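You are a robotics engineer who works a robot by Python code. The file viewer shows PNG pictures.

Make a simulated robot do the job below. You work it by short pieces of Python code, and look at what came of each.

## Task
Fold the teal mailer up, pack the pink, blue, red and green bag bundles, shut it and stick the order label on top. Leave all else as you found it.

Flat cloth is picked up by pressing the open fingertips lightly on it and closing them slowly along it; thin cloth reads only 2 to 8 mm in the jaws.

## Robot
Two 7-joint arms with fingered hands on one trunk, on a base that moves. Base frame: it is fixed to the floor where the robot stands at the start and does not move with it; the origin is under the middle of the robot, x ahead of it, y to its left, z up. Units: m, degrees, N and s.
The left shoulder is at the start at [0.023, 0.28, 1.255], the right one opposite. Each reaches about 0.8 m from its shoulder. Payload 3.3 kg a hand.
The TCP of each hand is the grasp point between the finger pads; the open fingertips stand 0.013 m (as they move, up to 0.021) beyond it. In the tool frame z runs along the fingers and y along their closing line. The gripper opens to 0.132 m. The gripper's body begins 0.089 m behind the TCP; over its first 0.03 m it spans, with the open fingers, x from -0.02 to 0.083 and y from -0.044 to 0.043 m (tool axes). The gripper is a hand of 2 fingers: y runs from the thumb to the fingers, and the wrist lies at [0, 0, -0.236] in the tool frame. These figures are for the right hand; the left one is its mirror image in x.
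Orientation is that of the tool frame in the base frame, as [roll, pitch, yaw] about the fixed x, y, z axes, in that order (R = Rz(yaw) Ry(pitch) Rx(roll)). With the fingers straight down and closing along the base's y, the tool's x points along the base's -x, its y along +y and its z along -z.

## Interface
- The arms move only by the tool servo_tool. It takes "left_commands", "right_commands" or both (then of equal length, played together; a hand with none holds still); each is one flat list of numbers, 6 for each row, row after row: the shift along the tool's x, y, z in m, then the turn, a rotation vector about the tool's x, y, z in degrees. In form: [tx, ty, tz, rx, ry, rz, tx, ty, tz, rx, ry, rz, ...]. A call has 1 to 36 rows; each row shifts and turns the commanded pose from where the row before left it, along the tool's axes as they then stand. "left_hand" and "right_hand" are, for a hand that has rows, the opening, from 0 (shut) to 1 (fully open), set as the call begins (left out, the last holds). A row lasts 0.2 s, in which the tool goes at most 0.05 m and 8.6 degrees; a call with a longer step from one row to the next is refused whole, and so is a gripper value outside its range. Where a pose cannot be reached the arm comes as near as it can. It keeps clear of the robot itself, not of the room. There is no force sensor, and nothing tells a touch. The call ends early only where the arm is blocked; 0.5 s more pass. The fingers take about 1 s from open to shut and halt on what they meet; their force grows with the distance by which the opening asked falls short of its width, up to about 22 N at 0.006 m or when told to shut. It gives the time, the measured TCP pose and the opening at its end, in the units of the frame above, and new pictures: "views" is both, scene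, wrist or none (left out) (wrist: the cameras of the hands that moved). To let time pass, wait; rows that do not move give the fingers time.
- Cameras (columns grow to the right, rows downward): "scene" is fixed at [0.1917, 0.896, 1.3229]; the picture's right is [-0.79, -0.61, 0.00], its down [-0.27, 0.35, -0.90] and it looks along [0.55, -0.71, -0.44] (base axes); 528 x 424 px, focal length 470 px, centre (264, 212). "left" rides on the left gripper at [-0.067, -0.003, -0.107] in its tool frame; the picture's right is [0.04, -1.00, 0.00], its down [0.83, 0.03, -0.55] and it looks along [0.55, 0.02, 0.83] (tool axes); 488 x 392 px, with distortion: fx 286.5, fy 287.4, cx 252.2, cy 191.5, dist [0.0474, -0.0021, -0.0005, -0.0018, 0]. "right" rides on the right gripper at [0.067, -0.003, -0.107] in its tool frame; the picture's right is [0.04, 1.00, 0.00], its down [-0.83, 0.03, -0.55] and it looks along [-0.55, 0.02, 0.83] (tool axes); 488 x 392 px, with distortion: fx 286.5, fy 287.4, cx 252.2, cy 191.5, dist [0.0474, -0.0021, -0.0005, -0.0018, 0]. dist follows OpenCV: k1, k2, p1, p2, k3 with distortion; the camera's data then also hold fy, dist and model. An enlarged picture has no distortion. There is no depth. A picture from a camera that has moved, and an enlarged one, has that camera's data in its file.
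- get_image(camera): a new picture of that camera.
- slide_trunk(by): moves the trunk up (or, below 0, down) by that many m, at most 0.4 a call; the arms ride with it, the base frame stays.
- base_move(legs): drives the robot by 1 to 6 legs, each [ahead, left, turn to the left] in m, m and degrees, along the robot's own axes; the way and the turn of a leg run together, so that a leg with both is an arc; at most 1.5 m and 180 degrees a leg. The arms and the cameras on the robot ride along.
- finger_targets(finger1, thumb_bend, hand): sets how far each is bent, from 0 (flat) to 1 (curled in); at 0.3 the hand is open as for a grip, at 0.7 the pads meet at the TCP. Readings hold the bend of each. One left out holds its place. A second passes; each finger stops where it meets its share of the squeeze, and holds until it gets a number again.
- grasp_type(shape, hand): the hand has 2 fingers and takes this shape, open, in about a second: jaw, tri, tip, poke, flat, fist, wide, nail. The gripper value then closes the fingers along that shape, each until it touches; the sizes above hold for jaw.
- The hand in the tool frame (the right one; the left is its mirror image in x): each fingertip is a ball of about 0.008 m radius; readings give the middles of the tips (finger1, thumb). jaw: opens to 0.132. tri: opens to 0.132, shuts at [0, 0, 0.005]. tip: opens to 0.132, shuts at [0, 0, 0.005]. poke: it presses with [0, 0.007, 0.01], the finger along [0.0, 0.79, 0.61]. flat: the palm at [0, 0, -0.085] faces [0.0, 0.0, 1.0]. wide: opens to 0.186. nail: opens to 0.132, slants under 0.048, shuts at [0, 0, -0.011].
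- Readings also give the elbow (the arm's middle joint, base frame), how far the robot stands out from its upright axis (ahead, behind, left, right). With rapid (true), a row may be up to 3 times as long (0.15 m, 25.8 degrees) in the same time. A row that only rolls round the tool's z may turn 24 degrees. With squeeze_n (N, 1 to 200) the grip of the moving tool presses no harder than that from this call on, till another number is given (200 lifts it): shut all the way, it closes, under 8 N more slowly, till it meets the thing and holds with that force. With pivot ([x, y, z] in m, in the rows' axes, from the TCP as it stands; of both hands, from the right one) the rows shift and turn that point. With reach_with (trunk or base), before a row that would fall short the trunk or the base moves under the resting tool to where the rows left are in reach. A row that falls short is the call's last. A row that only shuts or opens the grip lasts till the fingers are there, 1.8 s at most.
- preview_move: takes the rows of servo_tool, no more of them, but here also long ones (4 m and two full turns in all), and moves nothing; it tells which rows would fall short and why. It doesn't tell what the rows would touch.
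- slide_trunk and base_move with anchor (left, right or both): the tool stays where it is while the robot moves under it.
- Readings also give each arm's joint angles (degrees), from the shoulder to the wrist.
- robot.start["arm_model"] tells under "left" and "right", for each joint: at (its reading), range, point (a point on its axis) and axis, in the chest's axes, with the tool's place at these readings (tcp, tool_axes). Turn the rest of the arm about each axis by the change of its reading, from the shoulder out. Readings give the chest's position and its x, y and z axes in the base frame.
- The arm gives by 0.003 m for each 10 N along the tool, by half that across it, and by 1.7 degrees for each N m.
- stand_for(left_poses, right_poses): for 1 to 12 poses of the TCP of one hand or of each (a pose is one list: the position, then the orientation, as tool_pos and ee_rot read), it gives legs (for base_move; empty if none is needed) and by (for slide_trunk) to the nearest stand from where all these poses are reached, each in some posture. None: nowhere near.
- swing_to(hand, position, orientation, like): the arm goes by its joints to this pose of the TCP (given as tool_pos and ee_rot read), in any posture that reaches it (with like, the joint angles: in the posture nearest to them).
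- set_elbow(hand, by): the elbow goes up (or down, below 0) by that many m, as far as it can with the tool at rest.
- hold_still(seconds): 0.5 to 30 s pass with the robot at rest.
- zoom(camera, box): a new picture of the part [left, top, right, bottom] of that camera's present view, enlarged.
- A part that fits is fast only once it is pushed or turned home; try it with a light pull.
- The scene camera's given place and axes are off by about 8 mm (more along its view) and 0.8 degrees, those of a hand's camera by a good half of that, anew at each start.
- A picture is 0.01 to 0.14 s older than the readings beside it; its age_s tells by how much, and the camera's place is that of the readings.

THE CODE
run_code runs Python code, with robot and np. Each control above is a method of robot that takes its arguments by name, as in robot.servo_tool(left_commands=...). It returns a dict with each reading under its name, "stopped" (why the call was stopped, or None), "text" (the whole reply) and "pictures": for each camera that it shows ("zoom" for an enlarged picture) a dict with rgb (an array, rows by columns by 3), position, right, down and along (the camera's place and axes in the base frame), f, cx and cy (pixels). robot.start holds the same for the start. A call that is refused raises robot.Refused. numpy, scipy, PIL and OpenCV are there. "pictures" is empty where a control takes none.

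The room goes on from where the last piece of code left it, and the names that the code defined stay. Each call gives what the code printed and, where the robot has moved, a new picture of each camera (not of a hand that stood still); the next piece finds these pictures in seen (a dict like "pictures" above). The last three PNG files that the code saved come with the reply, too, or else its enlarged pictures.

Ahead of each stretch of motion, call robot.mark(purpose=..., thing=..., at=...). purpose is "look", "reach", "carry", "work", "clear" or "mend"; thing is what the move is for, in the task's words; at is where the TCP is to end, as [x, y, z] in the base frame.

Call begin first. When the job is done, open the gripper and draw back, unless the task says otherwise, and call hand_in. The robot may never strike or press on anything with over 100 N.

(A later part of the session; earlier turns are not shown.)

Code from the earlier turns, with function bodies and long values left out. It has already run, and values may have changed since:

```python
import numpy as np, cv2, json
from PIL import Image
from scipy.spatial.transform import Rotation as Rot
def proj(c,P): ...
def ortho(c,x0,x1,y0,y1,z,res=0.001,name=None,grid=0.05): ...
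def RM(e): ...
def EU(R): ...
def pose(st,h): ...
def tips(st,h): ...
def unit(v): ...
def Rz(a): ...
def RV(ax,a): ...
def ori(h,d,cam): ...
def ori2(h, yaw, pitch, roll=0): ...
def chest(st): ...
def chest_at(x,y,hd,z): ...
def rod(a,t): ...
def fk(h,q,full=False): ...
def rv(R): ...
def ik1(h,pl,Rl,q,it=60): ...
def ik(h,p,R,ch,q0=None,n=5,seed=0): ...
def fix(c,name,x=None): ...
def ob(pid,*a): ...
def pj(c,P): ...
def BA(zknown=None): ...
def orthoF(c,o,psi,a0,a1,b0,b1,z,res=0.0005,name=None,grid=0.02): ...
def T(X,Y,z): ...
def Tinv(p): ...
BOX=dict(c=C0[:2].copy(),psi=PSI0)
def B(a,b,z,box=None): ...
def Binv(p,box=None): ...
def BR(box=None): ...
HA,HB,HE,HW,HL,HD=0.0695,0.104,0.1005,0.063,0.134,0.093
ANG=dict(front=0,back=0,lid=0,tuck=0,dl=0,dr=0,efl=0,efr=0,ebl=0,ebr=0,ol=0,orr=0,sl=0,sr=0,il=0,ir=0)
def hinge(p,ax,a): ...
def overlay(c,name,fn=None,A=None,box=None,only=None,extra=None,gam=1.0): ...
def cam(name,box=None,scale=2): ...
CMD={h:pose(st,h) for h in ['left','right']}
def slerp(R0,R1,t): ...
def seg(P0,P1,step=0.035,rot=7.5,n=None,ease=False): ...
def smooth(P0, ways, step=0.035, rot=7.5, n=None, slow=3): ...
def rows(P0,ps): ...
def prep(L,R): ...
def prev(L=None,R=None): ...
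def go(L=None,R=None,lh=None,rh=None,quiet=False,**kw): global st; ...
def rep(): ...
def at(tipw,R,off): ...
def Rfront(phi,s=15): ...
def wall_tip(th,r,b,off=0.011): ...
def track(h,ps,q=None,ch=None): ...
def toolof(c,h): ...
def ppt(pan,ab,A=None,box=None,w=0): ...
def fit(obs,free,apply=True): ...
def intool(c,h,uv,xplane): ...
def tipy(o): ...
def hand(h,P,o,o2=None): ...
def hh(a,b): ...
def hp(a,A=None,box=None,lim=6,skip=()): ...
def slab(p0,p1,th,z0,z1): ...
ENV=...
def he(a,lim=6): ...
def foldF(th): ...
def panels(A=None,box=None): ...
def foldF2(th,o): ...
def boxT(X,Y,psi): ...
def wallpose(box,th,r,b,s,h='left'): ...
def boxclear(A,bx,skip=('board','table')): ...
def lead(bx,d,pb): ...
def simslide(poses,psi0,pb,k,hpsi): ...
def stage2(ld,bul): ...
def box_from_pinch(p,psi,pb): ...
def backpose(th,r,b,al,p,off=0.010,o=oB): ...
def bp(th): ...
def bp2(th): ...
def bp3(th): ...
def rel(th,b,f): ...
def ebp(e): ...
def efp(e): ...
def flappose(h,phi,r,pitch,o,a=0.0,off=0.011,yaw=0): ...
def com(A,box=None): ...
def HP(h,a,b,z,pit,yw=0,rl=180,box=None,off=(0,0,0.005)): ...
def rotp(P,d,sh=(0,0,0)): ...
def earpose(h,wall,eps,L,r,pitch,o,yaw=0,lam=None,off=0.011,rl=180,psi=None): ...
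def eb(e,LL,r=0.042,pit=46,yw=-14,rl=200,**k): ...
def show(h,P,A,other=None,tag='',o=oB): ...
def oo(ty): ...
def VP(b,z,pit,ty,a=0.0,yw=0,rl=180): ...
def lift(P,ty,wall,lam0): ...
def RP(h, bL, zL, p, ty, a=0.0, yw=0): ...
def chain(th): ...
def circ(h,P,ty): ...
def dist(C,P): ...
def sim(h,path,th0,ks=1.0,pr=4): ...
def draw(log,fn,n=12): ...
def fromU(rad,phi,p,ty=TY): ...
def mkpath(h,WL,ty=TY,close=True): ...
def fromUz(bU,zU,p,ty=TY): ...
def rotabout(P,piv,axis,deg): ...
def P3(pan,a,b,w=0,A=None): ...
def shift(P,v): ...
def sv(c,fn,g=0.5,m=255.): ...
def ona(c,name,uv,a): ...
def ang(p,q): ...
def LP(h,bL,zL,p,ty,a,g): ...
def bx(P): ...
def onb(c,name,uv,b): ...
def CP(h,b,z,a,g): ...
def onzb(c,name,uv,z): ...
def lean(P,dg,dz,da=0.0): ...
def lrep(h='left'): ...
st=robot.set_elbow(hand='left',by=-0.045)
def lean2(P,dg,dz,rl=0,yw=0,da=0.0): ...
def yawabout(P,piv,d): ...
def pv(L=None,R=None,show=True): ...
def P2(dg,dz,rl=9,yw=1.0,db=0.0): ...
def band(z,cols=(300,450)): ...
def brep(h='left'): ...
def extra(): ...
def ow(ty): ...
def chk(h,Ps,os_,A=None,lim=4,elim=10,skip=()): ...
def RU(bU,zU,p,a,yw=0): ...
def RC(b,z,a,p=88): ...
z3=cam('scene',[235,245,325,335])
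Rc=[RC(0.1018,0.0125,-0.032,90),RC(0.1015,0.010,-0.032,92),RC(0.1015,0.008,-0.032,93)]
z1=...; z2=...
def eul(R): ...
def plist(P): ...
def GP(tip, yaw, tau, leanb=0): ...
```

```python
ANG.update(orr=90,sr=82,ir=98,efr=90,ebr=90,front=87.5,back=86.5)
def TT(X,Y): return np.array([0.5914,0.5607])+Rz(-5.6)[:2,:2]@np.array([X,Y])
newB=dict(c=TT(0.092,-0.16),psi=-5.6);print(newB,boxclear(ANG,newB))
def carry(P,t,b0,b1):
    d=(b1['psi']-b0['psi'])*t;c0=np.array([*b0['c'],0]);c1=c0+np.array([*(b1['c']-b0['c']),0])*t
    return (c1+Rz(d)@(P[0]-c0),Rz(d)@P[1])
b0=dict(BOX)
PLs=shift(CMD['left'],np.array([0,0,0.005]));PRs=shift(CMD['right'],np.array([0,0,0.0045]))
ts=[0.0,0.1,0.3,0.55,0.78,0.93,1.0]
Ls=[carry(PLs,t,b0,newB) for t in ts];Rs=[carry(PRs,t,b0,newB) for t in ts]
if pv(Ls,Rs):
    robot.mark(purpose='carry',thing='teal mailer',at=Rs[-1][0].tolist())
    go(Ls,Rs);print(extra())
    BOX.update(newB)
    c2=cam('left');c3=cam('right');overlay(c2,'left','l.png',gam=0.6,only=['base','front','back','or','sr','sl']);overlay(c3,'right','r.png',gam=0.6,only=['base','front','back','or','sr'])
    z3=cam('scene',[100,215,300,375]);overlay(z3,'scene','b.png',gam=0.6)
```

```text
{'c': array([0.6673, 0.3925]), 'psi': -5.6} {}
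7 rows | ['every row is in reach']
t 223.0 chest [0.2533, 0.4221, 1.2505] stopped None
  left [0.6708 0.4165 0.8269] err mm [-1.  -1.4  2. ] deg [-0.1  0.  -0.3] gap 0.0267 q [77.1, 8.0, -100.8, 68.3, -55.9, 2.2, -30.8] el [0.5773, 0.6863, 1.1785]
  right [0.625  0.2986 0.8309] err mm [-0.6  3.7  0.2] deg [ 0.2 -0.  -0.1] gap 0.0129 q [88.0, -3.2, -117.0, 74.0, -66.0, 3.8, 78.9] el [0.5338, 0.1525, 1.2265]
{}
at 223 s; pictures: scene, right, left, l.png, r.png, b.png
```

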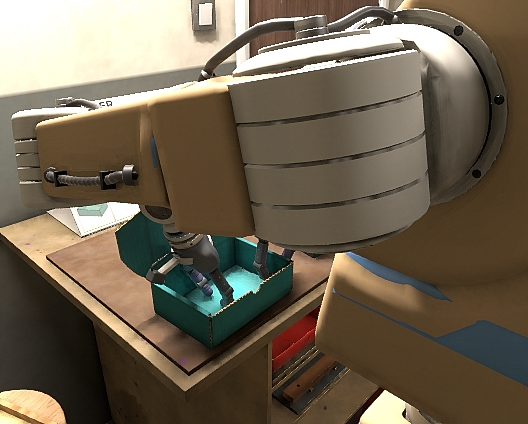

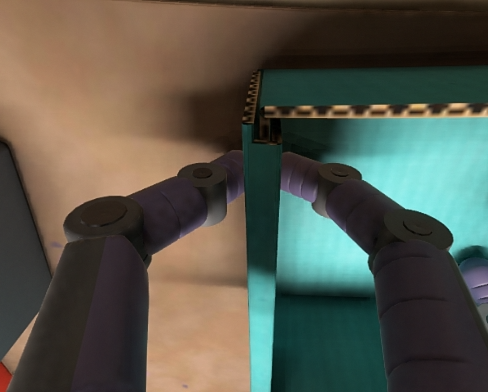

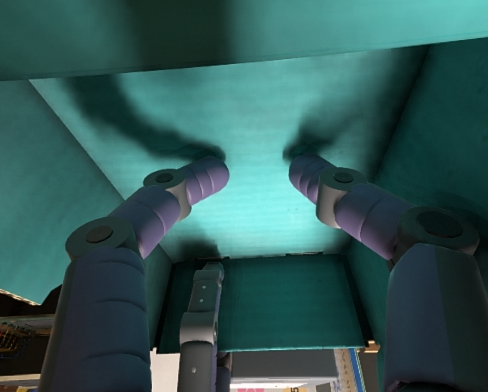

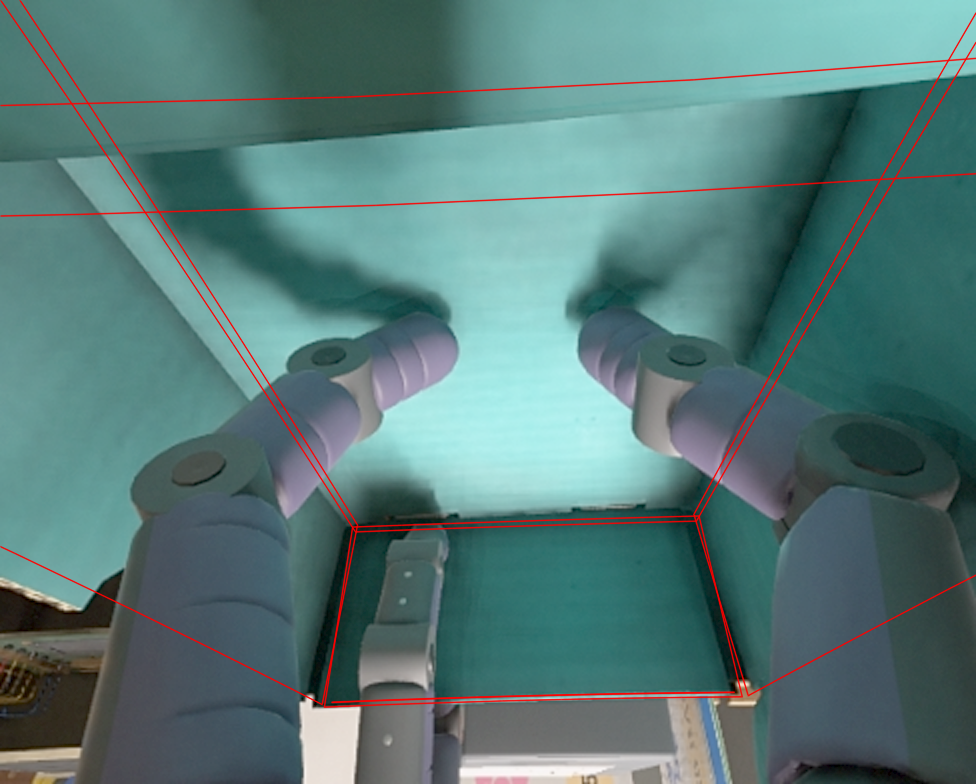

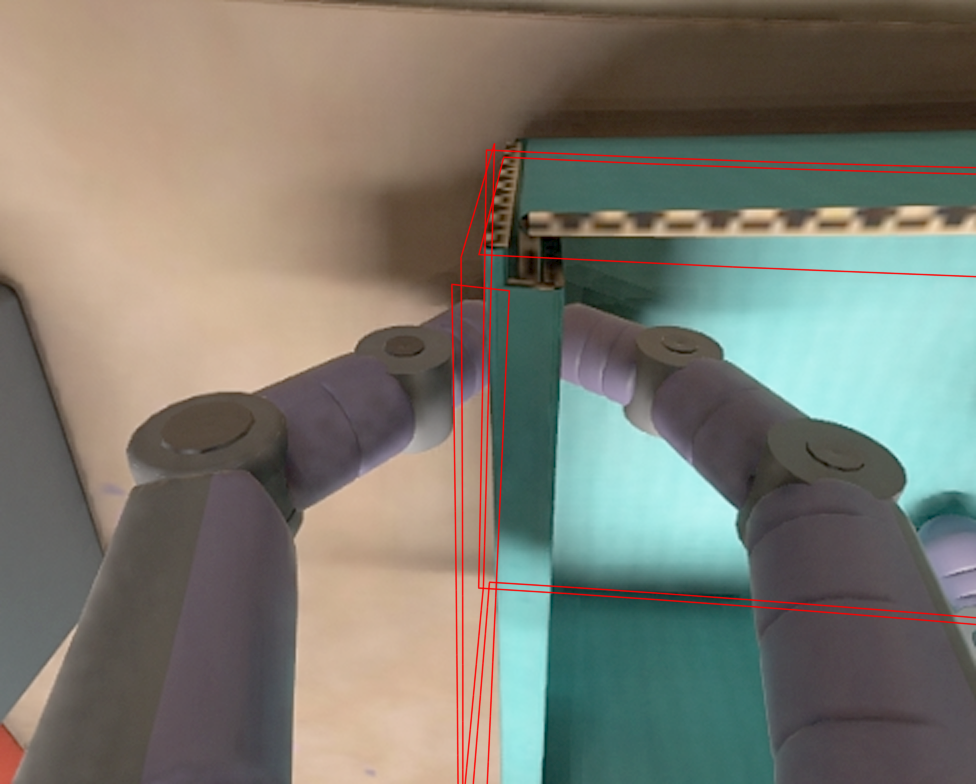

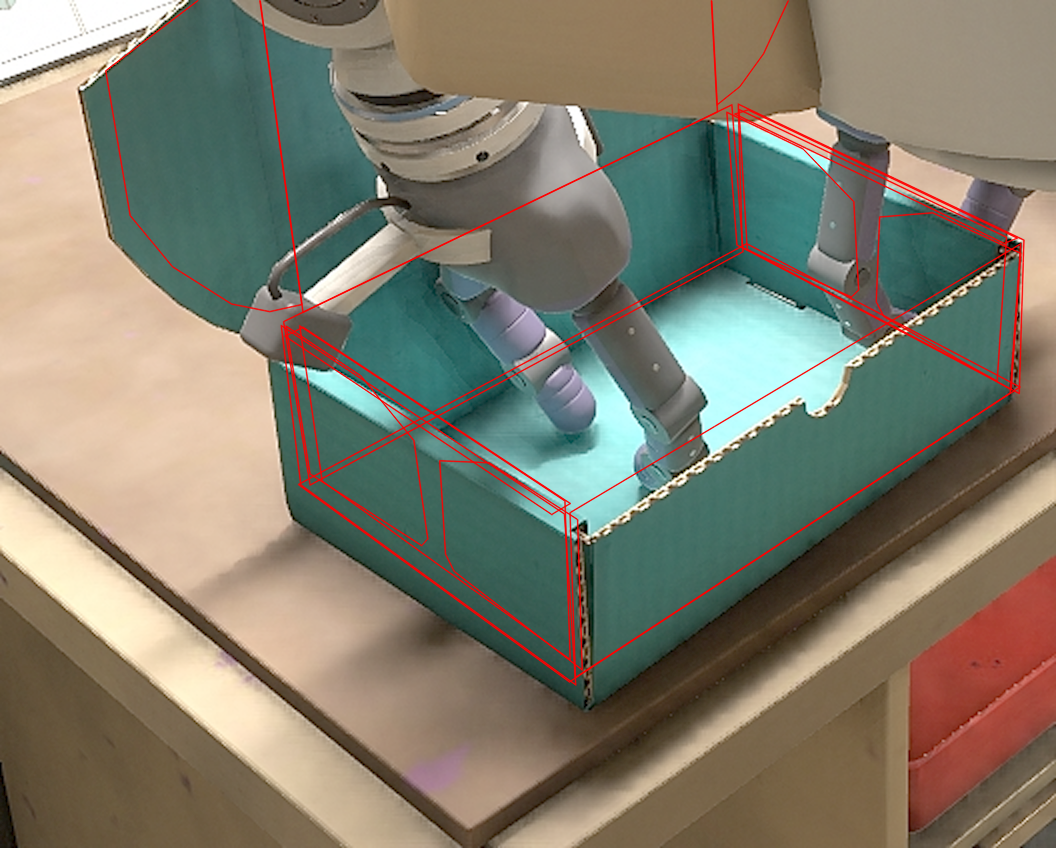

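```python
zr=cam('right',[225,95,315,175]);zl=cam('left',[175,235,385,365]);sv(zl,'l.png',0.6);sv(zr,'r.png',0.6)
obs=[('scene',z3,(587,708),'base',(-0.0705,0.104,-0.002)),('scene',z3,(293,520),'base',(0.0705,0.104,-0.003)),('scene',z3,(583,526),'ol',(-0.0705,0.1675,-0.0015)),('scene',z3,(588,543),'front',(-HA-HW,HE,-0.0015)),('scene',z3,(1016,252),'front',(-HA-HW,-HE,-0.0015)),
('right',c3,(496,246),'or',(-0.0705,-0.1675,-0.0015)),('right',c3,(529,225),'front',(-HA-HW,-HE,-0.0015)),('right',c3,(512,142),'base',(-0.0705,-0.104,-0.0015)),
('left',c2,(309,698),'front',(-HA-HW,-HE,-0.0015)),('left',c2,(745,683),'back',(HA+0.0635,-HE,-0.0015))]
fit(obs,['x','y','psi','front','back','orr'])
overlay(z3,'scene','b.png',gam=0.6)
print([onzb(c3,'right',uv,z_) for uv,z_ in [((486,300),0.062),((564,300),0.064),((500,700),0.062),((550,700),0.064)]])
```

```text
delta {'x': np.float64(-5.5), 'y': np.float64(8.5), 'psi': np.float64(2.9), 'front': np.float64(-0.4), 'back': np.float64(4.0), 'orr': np.float64(0.9)} res mm [-0.2  2.  -1.3  0.4 -2.3  4.3  0.3 -1.   1.1  0.1  0.   0.5 -1.2  0.5 -0.6 -0.7  0.   1.9  0.   2.7]
{'c': array([0.6618, 0.401 ]), 'psi': np.float64(-2.7298485226970164)} [ 0.0857 -0.1521  0.    ] {'front': 87.1, 'back': 90.5, 'lid': 1.9, 'efl': 90.0, 'efr': 90.0, 'ebl': 90.0, 'ebr': 90.0, 'ol': 90.1, 'orr': 90.9, 'sl': 90.0, 'sr': 82.0, 'il': 90.0, 'ir': 98.0, 'dz': 0.0}
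[array([-0.0644, -0.1044,  0.062 ]), array([-0.0654, -0.0953,  0.064 ]), array([ 0.0241, -0.1044,  0.062 ]), array([ 0.0196, -0.0944,  0.064 ])]
at 223 s; pictures: l.png, r.png, b.png
```

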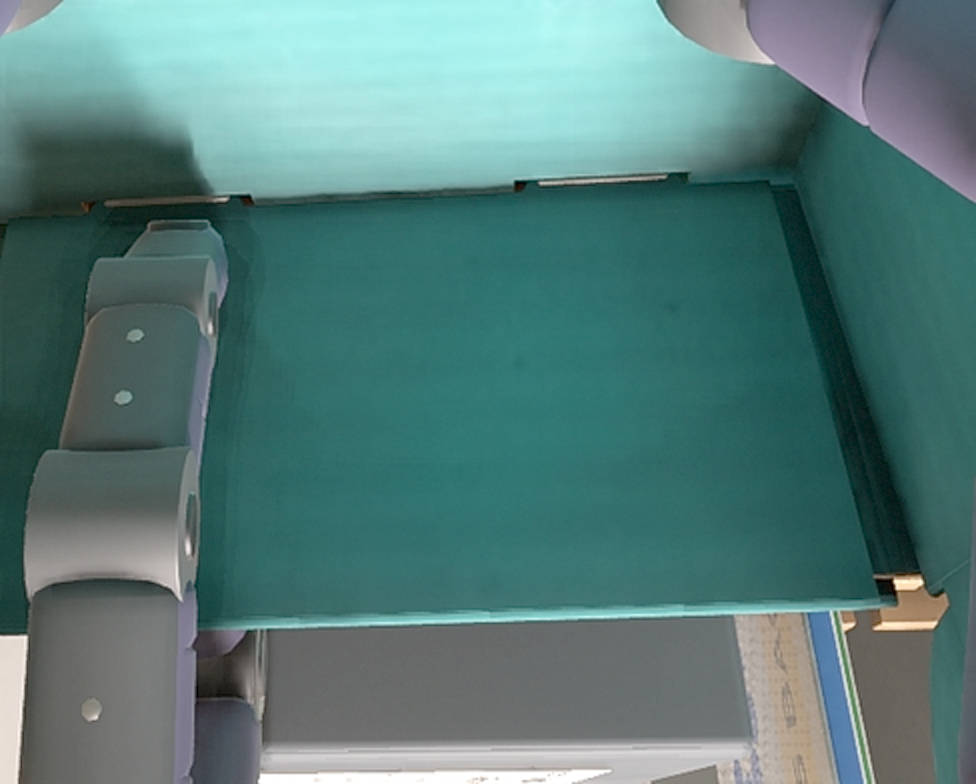

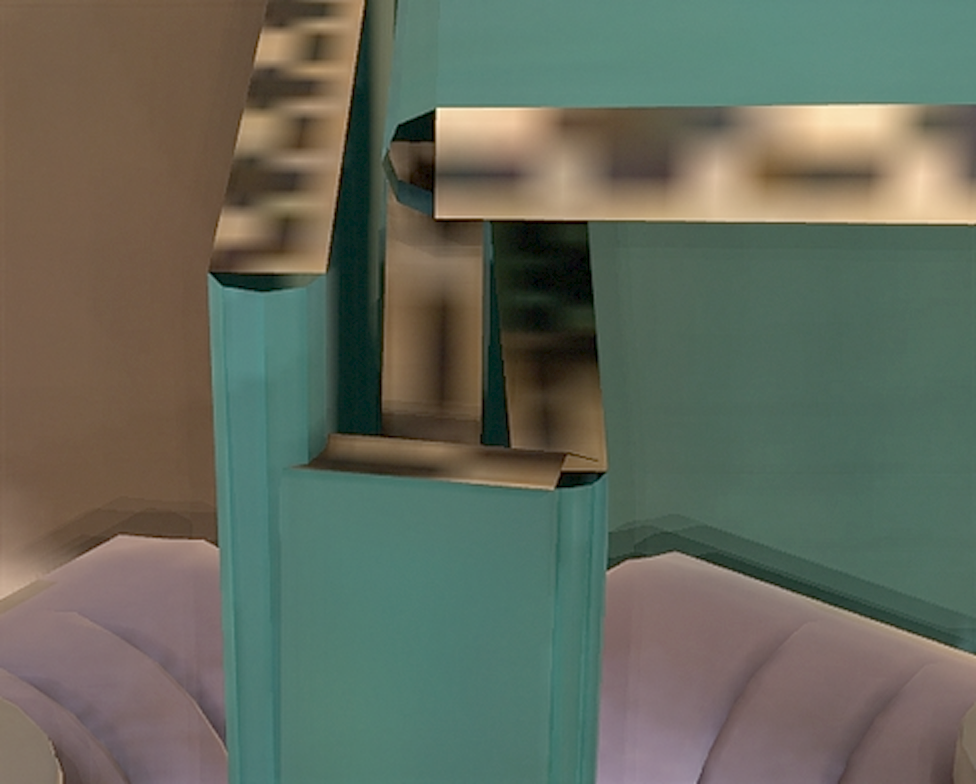

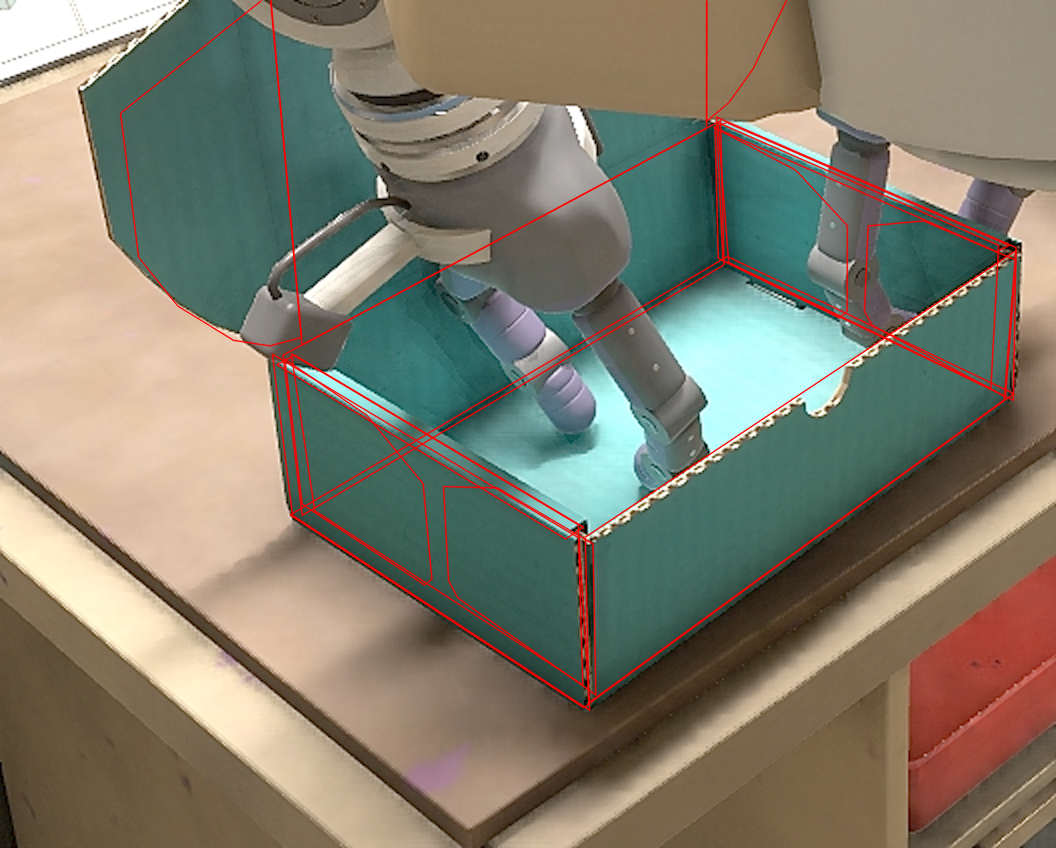

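```python
ANG.update(back=86.5,orr=90.3)
p,R=CMD['right'];tc=Binv(p+R@np.array([0,0,0.005]));print(tc)
Ra=[shift(CMD['right'],np.array([0,0.003,0.004])),shift(CMD['right'],np.array([0,0.003,0.03])),shift(CMD['right'],np.array([0,0.002,0.062]))]
Rpark=GP((0.615,0.13,1.0),-5.4,22)
Rb=smooth(Ra[-1],[shift(Ra[-1],np.array([0,-0.015,0.04])),Rpark],step=0.04,rot=7,slow=2)
La=[shift(CMD['left'],np.array([0,0,0.012])),shift(CMD['left'],np.array([0,-0.002,0.035])),shift(CMD['left'],np.array([0,-0.008,0.058]))]
Ph=HP('left',0.0,-0.0955,0.081,62,0,180)
Lb=smooth(La[-1],[HP('left',0.0,-0.04,0.088,65,0,180),HP('left',0.0,-0.088,0.090,62,0,180),Ph],step=0.025,slow=2,n=len(Rb))
print(len(Rb));chk('right',Ra+Rb,0.21,lim=1);chk('left',La+Lb,0.1,lim=2)
print([hh(hand('right',a_,0.21),hand('left',b_,0.1))[0] for a_,b_ in zip(Ra+Rb,La+Lb)])
if pv(La+Lb,Ra+Rb):
    robot.mark(purpose='reach',thing='top of the right side wall of the teal mailer',at=Ph[0].tolist())
    go(La,Ra,lh=0.0,rh=0.16,squeeze_n=200,quiet=True);print(extra())
    go(Lb,Rb);print(extra())
    zl=cam('left',[150,40,350,215]);overlay(zl,'left','l.png',gam=0.6,only=['sr'])
    z3=cam('scene',[225,225,305,300]);sv(z3,'b.png',0.6)
    print([np.round(Binv(t),4) for t in tips(st,'left')])
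```

```text
[-0.0311 -0.108   0.0125]
7
[64, 63, 61, 67, 83, 101, 118, 134, 146, 153]
10 rows | ['every row is in reach']
{}
t 227.2 chest [0.2541, 0.4209, 1.2551] stopped None
  left [0.6558 0.3059 0.8976] err mm [-1.6 -2.  -1. ] deg [ 0.4 -0.5 -0.3] gap 0.0002 q [80.5, -2.4, -93.9, 65.6, -56.3, 1.4, -21.2] el [0.5752, 0.634, 1.2015]
  right [0.6122 0.1296 1.0041] err mm [-0.9 -0.6 -0.5] deg [0.2 0.2 0.3] gap 0.0303 q [116.1, 39.2, -112.8, 130.8, -72.2, -11.3, 88.8] el [0.4499, -0.0421, 1.3494]
{}
[array([-0.0072, -0.0969,  0.0805]), array([ 0.0034, -0.0961,  0.0811])]
at 227 s; pictures: scene, right, left, l.png, b.png
```

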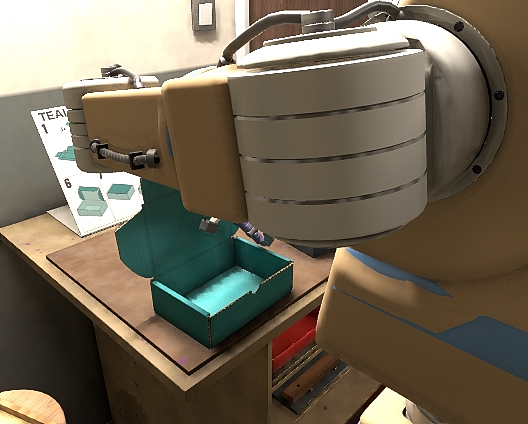

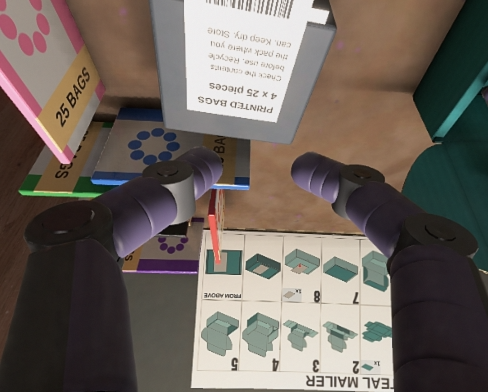

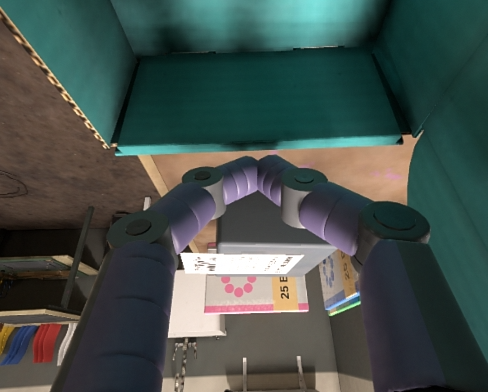

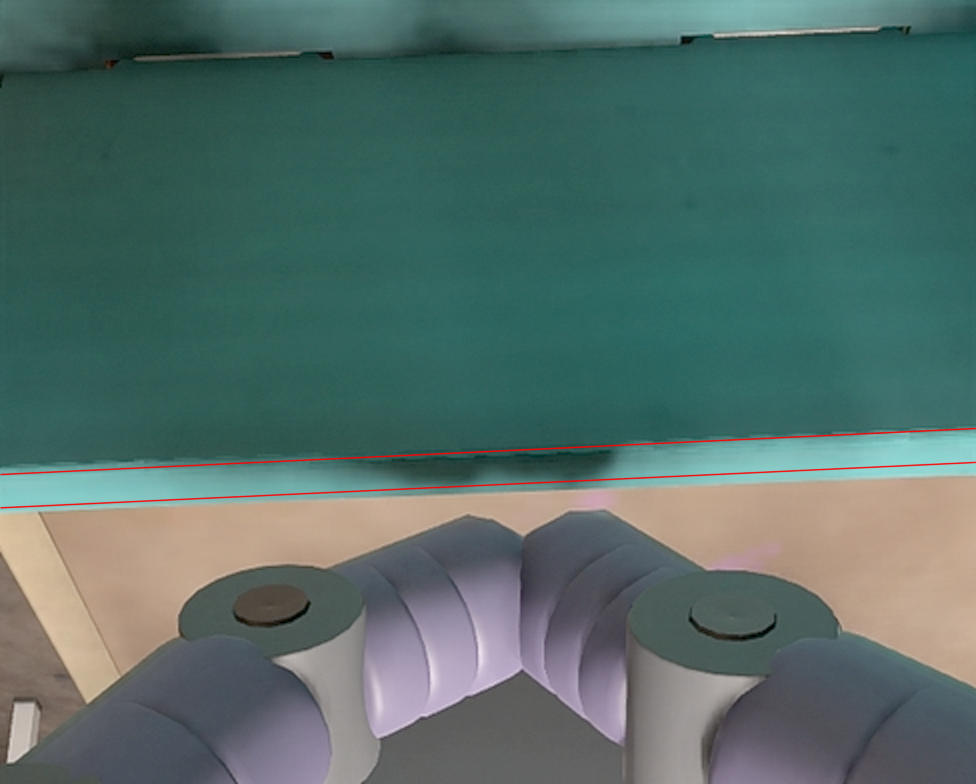

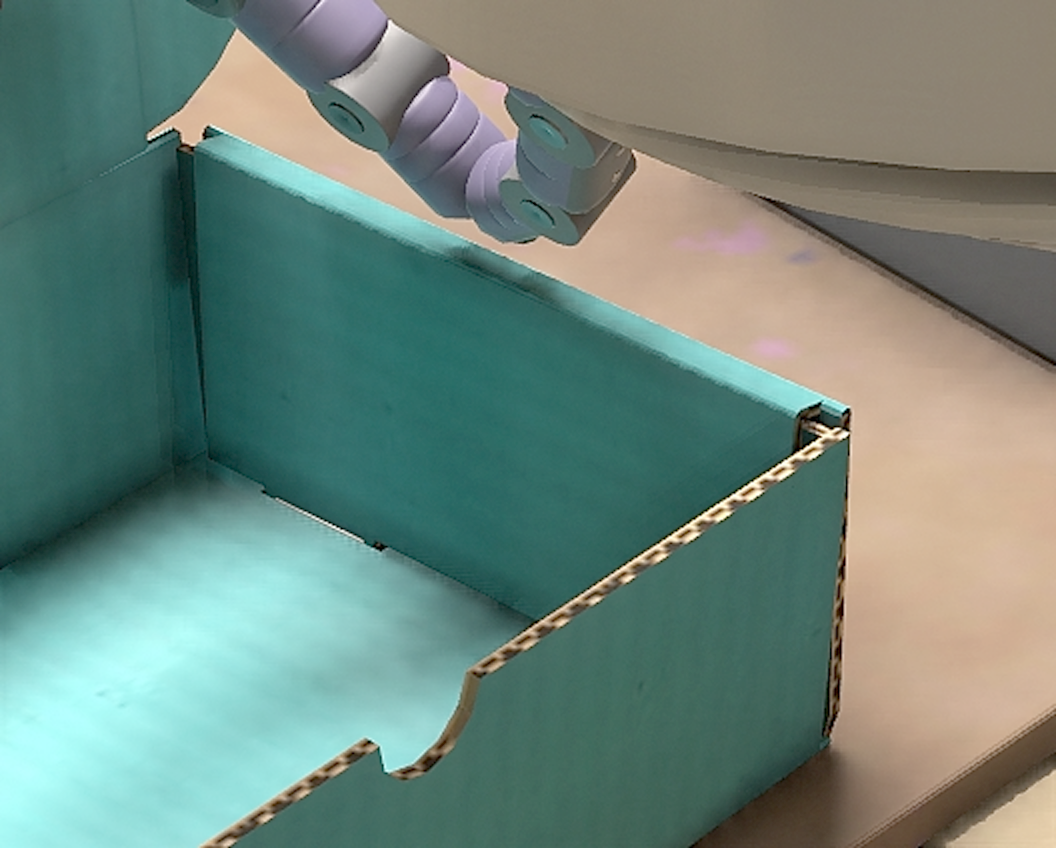

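```python
c2=cam('left')
print('left cam', [onzb(zl,'left',uv,z_) for uv,z_ in [((490,449),0.0635),((490,492),0.063),((332,52),0.0),((681,37),0.0)]])
print('scene', [onzb(z3,'scene',uv,z_) for uv,z_ in [((798,413),0.0645),((848,409),0.063),((200,143),0.0645),((210,127),0.063),((381,550),0.0)]])
im=overlay(z3,'scene',gam=0.6,only=['sr']);cf=fix(z3,'scene');p,R=pose(st,'left')
for y in (0.008,-0.009):
    s_=p+R@np.array([0,y,0.005]);u=proj(cf,s_)[0];cv2.circle(im,(int(u[0]),int(u[1])),int(0.008*cf['f']/((s_-cf['position'])@cf['along'])),(255,255,0),1)
Image.fromarray(im).save('b.png')
im=overlay(zl,'left',gam=0.6,only=['sr']);cf=fix(zl,'left')
for y in (0.008,-0.009):
    s_=p+R@np.array([0,y,0.005]);u=proj(cf,s_)[0];cv2.circle(im,(int(u[0]),int(u[1])),int(0.008*cf['f']/((s_-cf['position'])@cf['along'])),(255,255,0),1)
Image.fromarray(im).save('l.png')
```

```text
left cam [array([-0.0045, -0.0936,  0.0635]), array([-0.0048, -0.1015,  0.063 ]), array([-0.0227, -0.0934,  0.    ]), array([ 0.0209, -0.0939,  0.    ])]
scene [array([-0.068 , -0.0943,  0.0645]), array([-0.0718, -0.1024,  0.063 ]), array([ 0.0647, -0.0964,  0.0645]), array([ 0.0692, -0.1036,  0.063 ]), array([ 0.022 , -0.0946,  0.    ])]
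at 227 s; pictures: b.png, l.png
```

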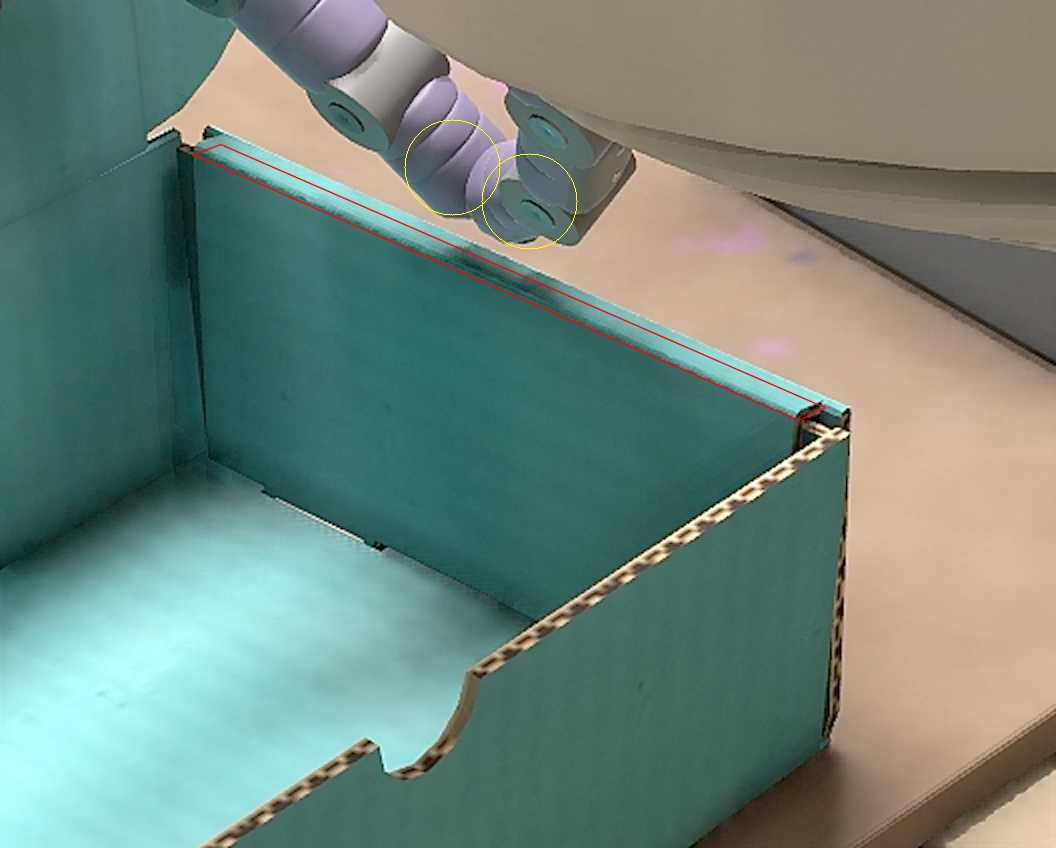

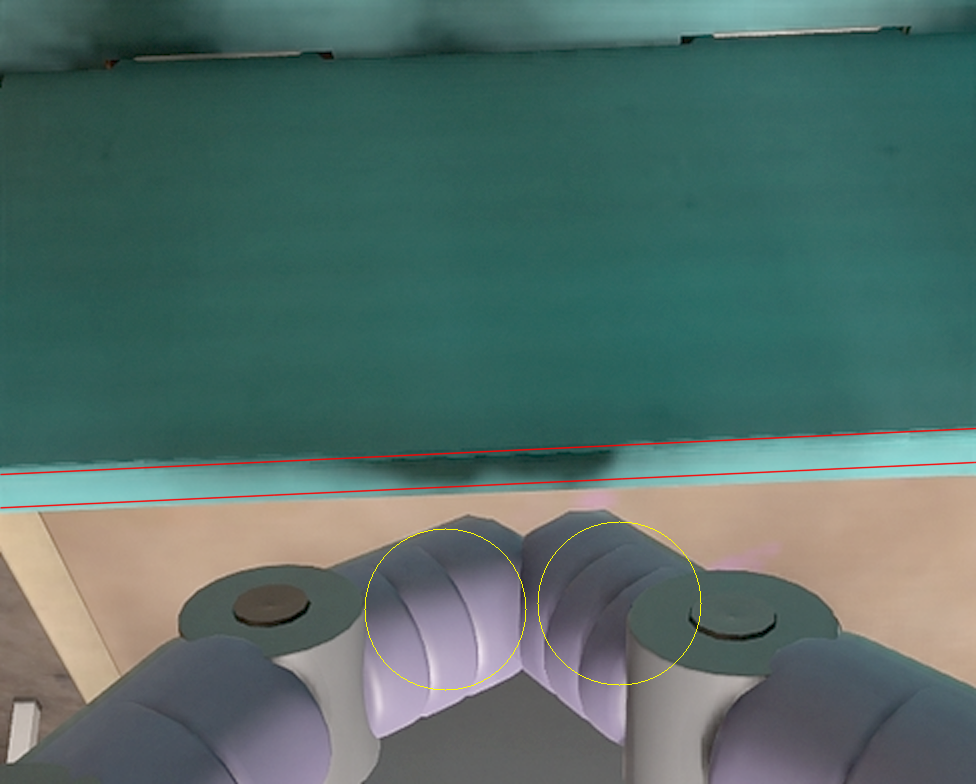

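```python
Lp=[HP('left',0.0,-0.0945,z_,62,0,180) for z_ in (0.075,0.068,0.0625)]
if pv(Lp):
    robot.mark(purpose='work',thing='top of the right side wall of the teal mailer',at=Lp[-1][0].tolist())
    go(Lp);print(extra())
    zl=cam('left',[150,40,350,215]);sv(zl,'l.png',0.6)
    z3=cam('scene',[225,225,305,300]);sv(z3,'b.png',0.6)
    print([np.round(Binv(t),4) for t in tips(st,'left')])
```

```text
3 rows | ['every row is in reach']
t 228.3 chest [0.2522, 0.4208, 1.2544] stopped None
  left [0.6573 0.3047 0.889 ] err mm [-0.1 -4.2  8.9] deg [-0.2 -0.5 -0.4] gap 0.0002 q [79.2, -2.7, -94.7, 63.7, -54.7, 1.8, -23.0] el [0.5744, 0.628, 1.1937]
  right [0.6118 0.1299 1.0043] err mm [-1.3 -0.3 -0.3] deg [0.2 0.2 0.3] gap 0.0303 q [115.9, 39.2, -112.9, 130.3, -72.0, -11.3, 88.4] el [0.4482, -0.0421, 1.3447]
{}
[array([-0.0056, -0.0981,  0.0719]), array([ 0.0056, -0.0979,  0.0727])]
at 228 s; pictures: scene, left, l.png, b.png
```

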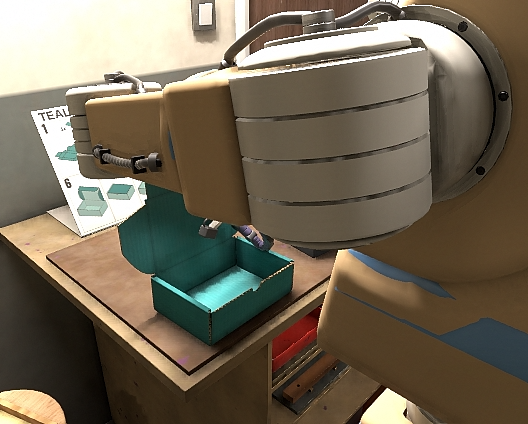

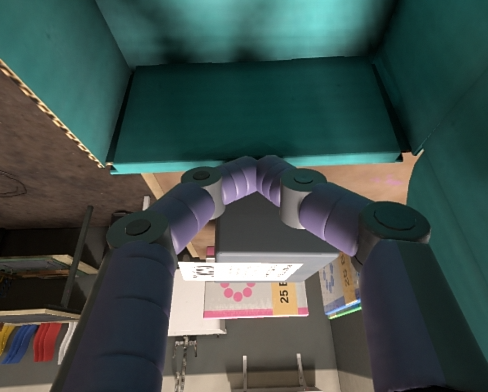

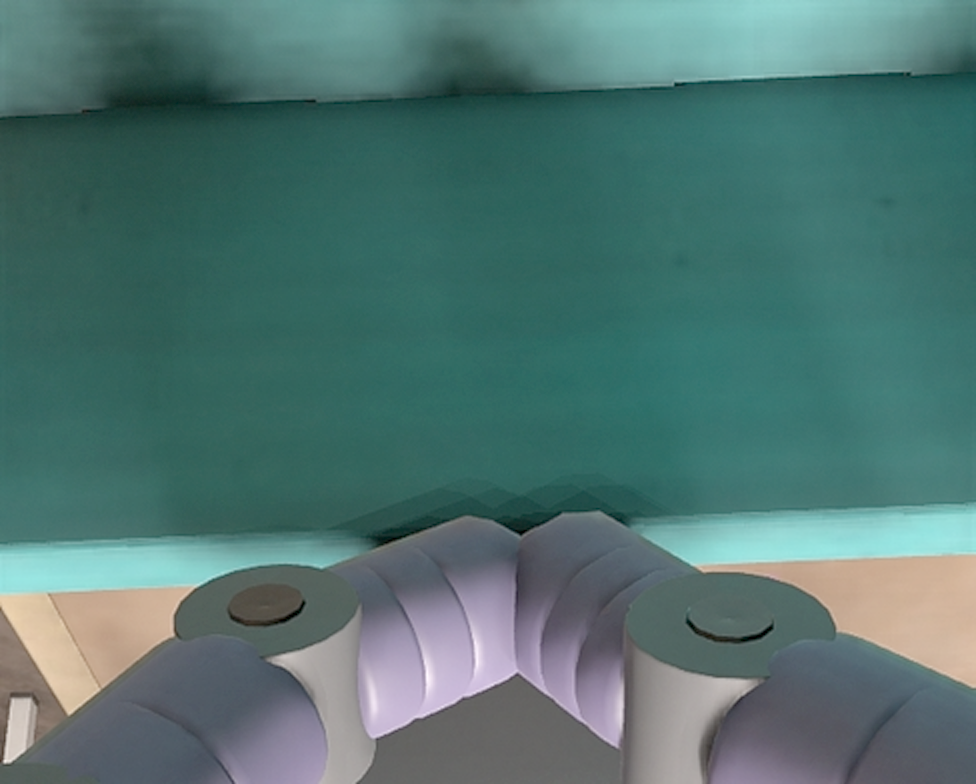

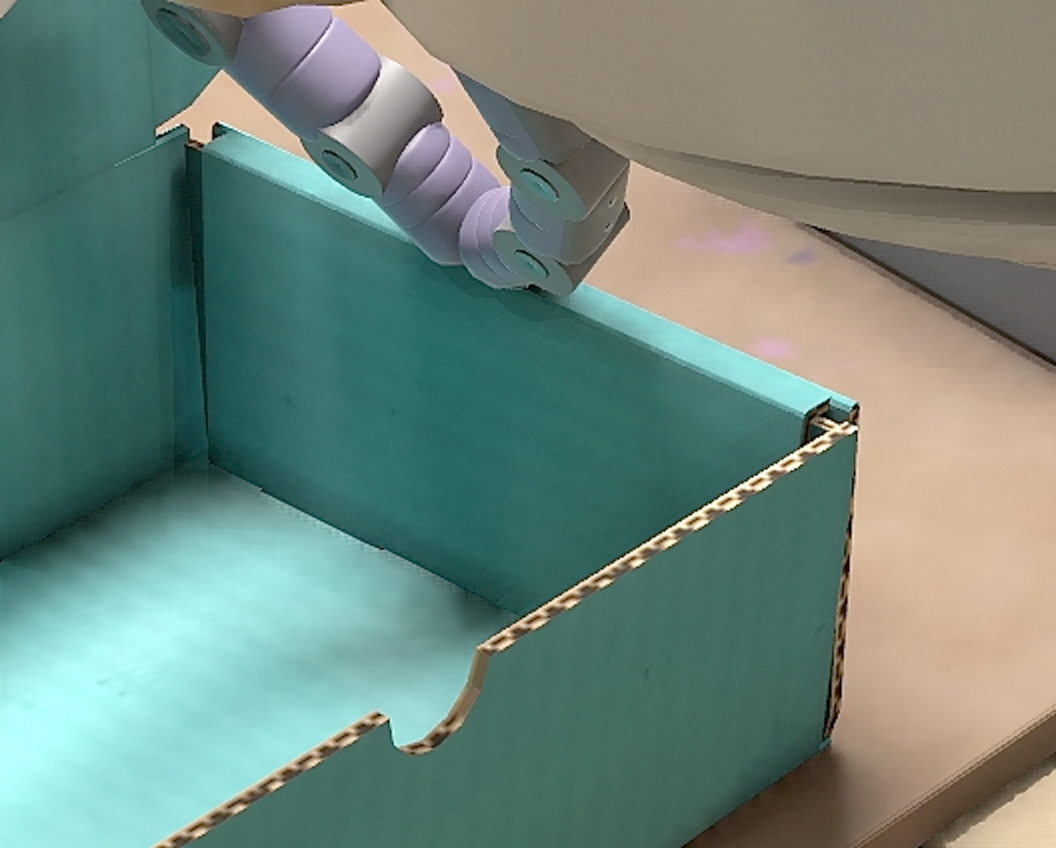

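```python
c3=cam('right');cf=fix(c3,'right');im=(255*(c3['rgb']/255.)**0.7).astype(np.uint8).copy()
import itertools
def drawenv(im,cf,keys):
    for k in keys:
        c,R,hs=ENV[k];V=[c+R@(hs*np.array(s_)) for s_ in itertools.product((-1,1),repeat=3)]
        for i,j in itertools.combinations(range(8),2):
            if bin(i^j).count('1')==1:
                Q=np.linspace(V[i],V[j],8);dd=Q-cf['position'];ok=(dd@cf['along'])>0.55*np.linalg.norm(dd,axis=1)
                if ok.sum()>1: cv2.polylines(im,[np.round((proj(cf,Q[ok])-0.5)*16).astype(np.int32)],False,(255,255,0),1,cv2.LINE_AA,4)
drawenv(im,cf,['pink','blue','red','green','black','purple','printer','label']);Image.fromarray(im).save('r.png')
zb=cam('right',[0,100,260,290]);sv(zb,'a.png',0.7)
cp,cR=chest(st)
Pp=GP(B(-0.004,0,0.066),BOX['psi']+90,30,-40)
def ftilt(P,d): 
    tc=P[0]+P[1]@np.array([0,0,0.005]);return at(tc,RV(Rz(-5.4)@np.array([0,1.,0]),-d)@P[1],[0,0,0.005])
poses={'pink':GP((0.631,-0.033,0.899),-5.4,25),'blue':GP((0.740,0.05,0.90),84.6,20),'blueU':GP((0.740,0.05,1.0),84.6,20),'red':GP((0.868,0.063,0.899),-5.4,42),'redU':GP((0.85,0.063,1.0),-5.4,42),'green':GP((0.756,-0.037,0.899),84.6,10),'greenU':GP((0.756,-0.037,1.0),84.6,10),'place':Pp}
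for dy in (-0.14,-0.2):
  for dz in (0,-0.1):
    ch=(cp+Rz(-5.7)@np.array([0,dy,dz]),cR)
    print(dy,dz,{k:(lambda r:(r[0],int(r[1][3])))(ik('right',P[0],P[1],ch,q0=[80,20,-100,60,-50,0,40],n=3)) for k,P in poses.items()})
```

```text
-0.14 0 {'pink': (21, 116), 'blue': (25, 34), 'blueU': (21, 45), 'red': (33, 50), 'redU': (26, 67), 'green': (-50, 24), 'greenU': (-59, 31), 'place': (18, 80)}
-0.14 -0.1 {'pink': (18, 124), 'blue': (21, 45), 'blueU': (12, 43), 'red': (27, 58), 'redU': (22, 68), 'green': (-58, 31), 'greenU': (-199, 2), 'place': (15, 88)}
-0.2 0 {'pink': (20, 114), 'blue': (23, 31), 'blueU': (23, 42), 'red': (22, 40), 'redU': (24, 55), 'green': (-44, 25), 'greenU': (-19, 32), 'place': (5, 63)}
-0.2 -0.1 {'pink': (19, 122), 'blue': (23, 42), 'blueU': (13, 41), 'red': (24, 47), 'redU': (20, 57), 'green': (-18, 32), 'greenU': (-193, 36), 'place': (4, 73)}
at 228 s; pictures: r.png, a.png
```

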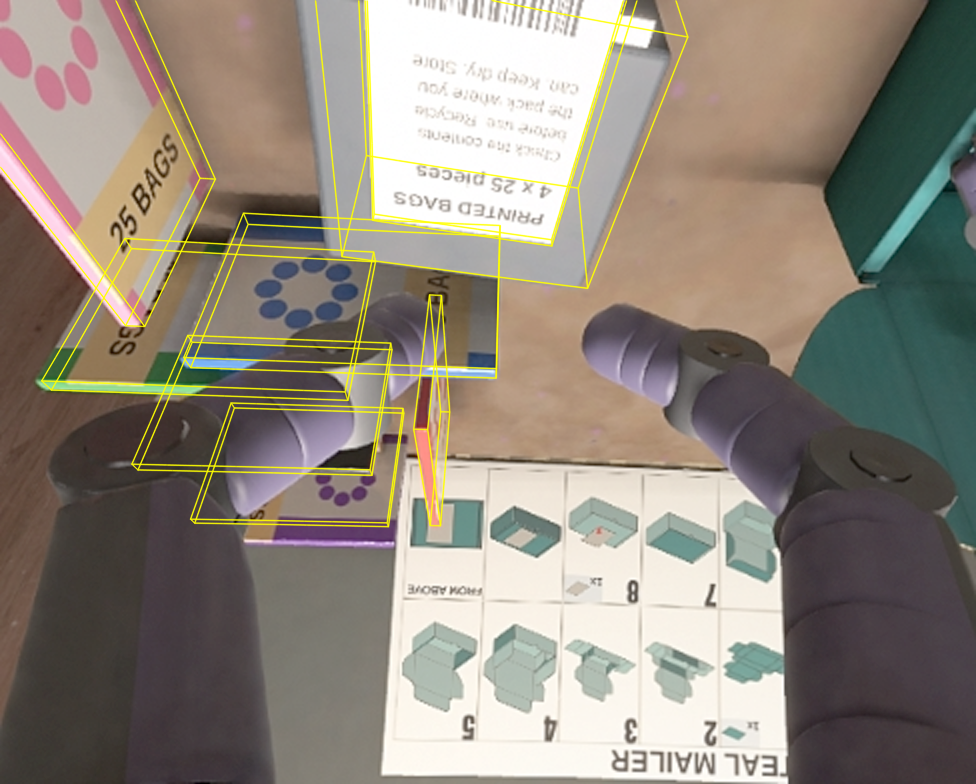

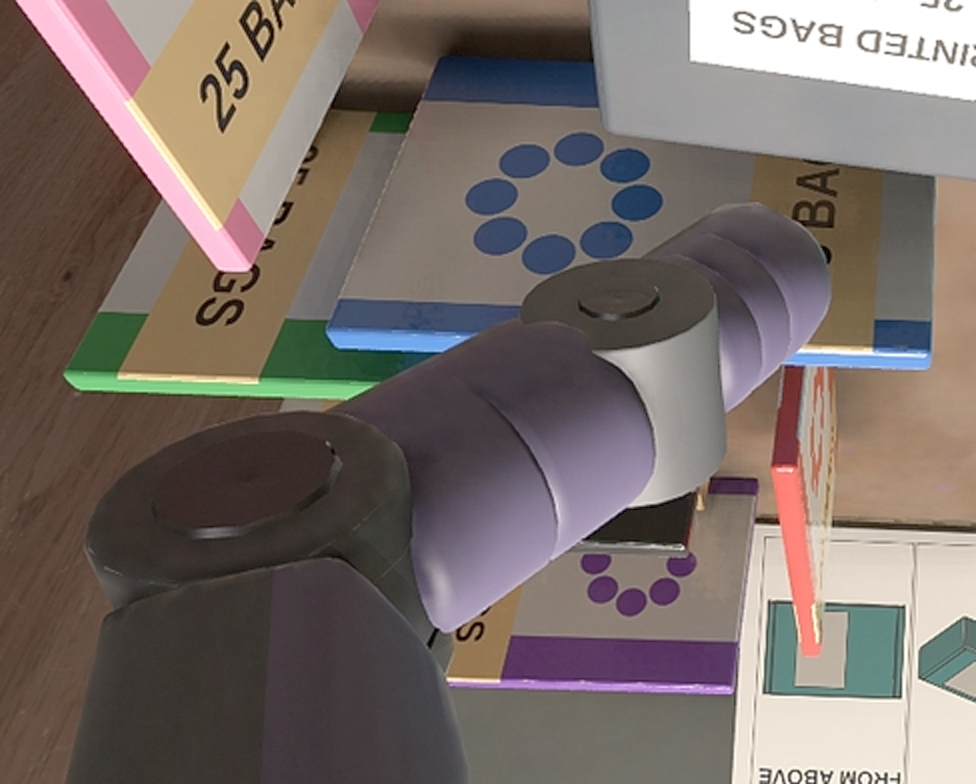

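```python
def PL(k,tau,th,b=0.0,a0=0.060,dep=0.091,dz=0.001):
    t=np.radians(th);tip=np.array([a0,0.008*k+dz])+dep*np.array([-np.cos(t),np.sin(t)])+0.004*np.array([np.sin(t),np.cos(t)])
    return GP(B(tip[0],b,tip[1]),BOX['psi']+90,tau,-(90-th))
def GP(tip,yaw,tau,leanb=0):
    R=ori2('right',yaw,90-tau,180)
    R=RV(Rz(yaw)@np.array([1.,0,0]),leanb)@R
    return at(np.array(tip,float),R,[0,0,0.005])
ANG.update(sr=90,ir=90)
for tau in (15,25,42):
    for th in (44,48,52,56):
        P=PL(0,tau,th);print(tau,th,np.round(BR().T@P[1][:,2],2),hp(hand('right',P,0.06),ANG,lim=10))
for dy in (-0.16,-0.19):
    ch=(cp+Rz(-5.7)@np.array([0,dy,0]),cR)
    ps={'green%d_%d'%(t,f):ftilt(GP((0.757,-0.03,z_),84.6,t),f) for t,f,z_ in [(0,0,.899),(10,8,.899),(15,12,.899),(20,15,.899)]}
    ps.update({'place%d'%t:PL(0,t,52) for t in (10,15,25,42)})
    print(dy,{k:(lambda r:(r[0],r[1].tolist()))(ik('right',P[0],P[1],ch,q0=[80,20,-100,60,-50,0,10],n=3)) for k,P in ps.items()})
```

```text
15 44 [ 0.69  0.26 -0.67] [('front', 'f1 l0', -1)]
15 48 [ 0.65  0.26 -0.72] [('front', 'f1 l0', 9)]
15 52 [ 0.59  0.26 -0.76] []
15 56 [ 0.54  0.26 -0.8 ] []
25 44 [ 0.65  0.42 -0.63] [('front', 'f1 l0', -1)]
25 48 [ 0.61  0.42 -0.67] [('front', 'f1 l0', 9)]
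25 52 [ 0.56  0.42 -0.71] []
25 56 [ 0.51  0.42 -0.75] []
42 44 [ 0.53  0.67 -0.52] [('front', 'f1 l0', 1)]
42 48 [ 0.5   0.67 -0.55] [('front', 'f1 l0', 9)]
42 52 [ 0.46  0.67 -0.59] []
42 56 [ 0.42  0.67 -0.62] []
-0.16 {'green0_0': (-153, [92, -5, -147, 25, -48, 55, -38]), 'green10_8': (22, [90, 14, -112, 41, -62, 21, -58]), 'green15_12': (26, [88, 24, -104, 53, -58, 14, -58]), 'green20_15': (29, [85, 30, -99, 59, -55, 12, -61]), 'place10': (-132, [50, -23, -75, 56, -23, -71, -83]), 'place15': (1, [47, -22, -74, 62, -19, -68, -89]), 'place25': (9, [51, -14, -78, 70, -27, -56, -76]), 'place42': (20, [53, -3, -85, 75, -18, -32, -76])}
-0.19 {'green0_0': (-172, [92, -8, -147, 25, -47, 55, -34]), 'green10_8': (22, [90, 11, -112, 41, -62, 20, -55]), 'green15_12': (26, [88, 20, -104, 53, -58, 12, -55]), 'green20_15': (29, [85, 27, -98, 59, -55, 10, -58]), 'place10': (-327, [50, -23, -76, 49, -18, -69, -87]), 'place15': (-212, [50, -23, -76, 52, -20, -64, -84]), 'place25': (3, [50, -20, -77, 60, -22, -54, -82]), 'place42': (14, [54, -9, -85, 67, -18, -31, -76])}
at 228 s; pictures: none, as the robot has not moved
```

```python
for dy in (-0.10,-0.13,-0.15):
    ch=(cp+Rz(-5.7)@np.array([0,dy,0]),cR)
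    ps={'green%d_%d_%d'%(t,f,z_*100):ftilt(GP((0.757,-0.03,z_),84.6,t),f) for t,f,z_ in [(20,12,.90),(20,12,1.0),(28,14,.90),(28,14,1.0)]}
    ps.update({'place%d'%t:PL(0,t,50,b=b_) for t,b_ in ((22,0.012),(28,0),(42,0))})
    ps.update(blue=GP((0.742,0.06,0.90),84.6,22),blueU=GP((0.742,0.06,1.01),84.6,22),red=GP((0.875,0.061,0.90),-5.4,42),pink=GP((0.631,-0.033,0.90),-5.4,32),pinkU=GP((0.631,-0.033,1.01),-5.4,32))
    print(dy,{k:(lambda r:(r[0],int(r[1][3])))(ik('right',P[0],P[1],ch,q0=[80,20,-100,60,-50,0,10],n=3)) for k,P in ps.items()})
```

```text
-0.1 {'green20_12_90': (26, 45), 'green20_12_100': (22, 54), 'green28_14_90': (29, 42), 'green28_14_100': (25, 53), 'place22': (17, 83), 'place28': (24, 87), 'place42': (32, 88), 'blue': (25, 32), 'blueU': (21, 44), 'red': (38, 52), 'pink': (23, 121), 'pinkU': (14, 130)}
-0.13 {'green20_12_90': (27, 49), 'green20_12_100': (23, 58), 'green28_14_90': (30, 47), 'green28_14_100': (26, 58), 'place22': (11, 75), 'place28': (18, 81), 'place42': (27, 82), 'blue': (26, 33), 'blueU': (22, 45), 'red': (33, 48), 'pink': (23, 121), 'pinkU': (13, 131)}
-0.15 {'green20_12_90': (27, 51), 'green20_12_100': (24, 59), 'green28_14_90': (30, 50), 'green28_14_100': (27, 60), 'place22': (7, 69), 'place28': (14, 76), 'place42': (23, 78), 'blue': (26, 33), 'blueU': (22, 45), 'red': (30, 45), 'pink': (21, 121), 'pinkU': (13, 131)}
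at 228 s; pictures: none, as the robot has not moved
```

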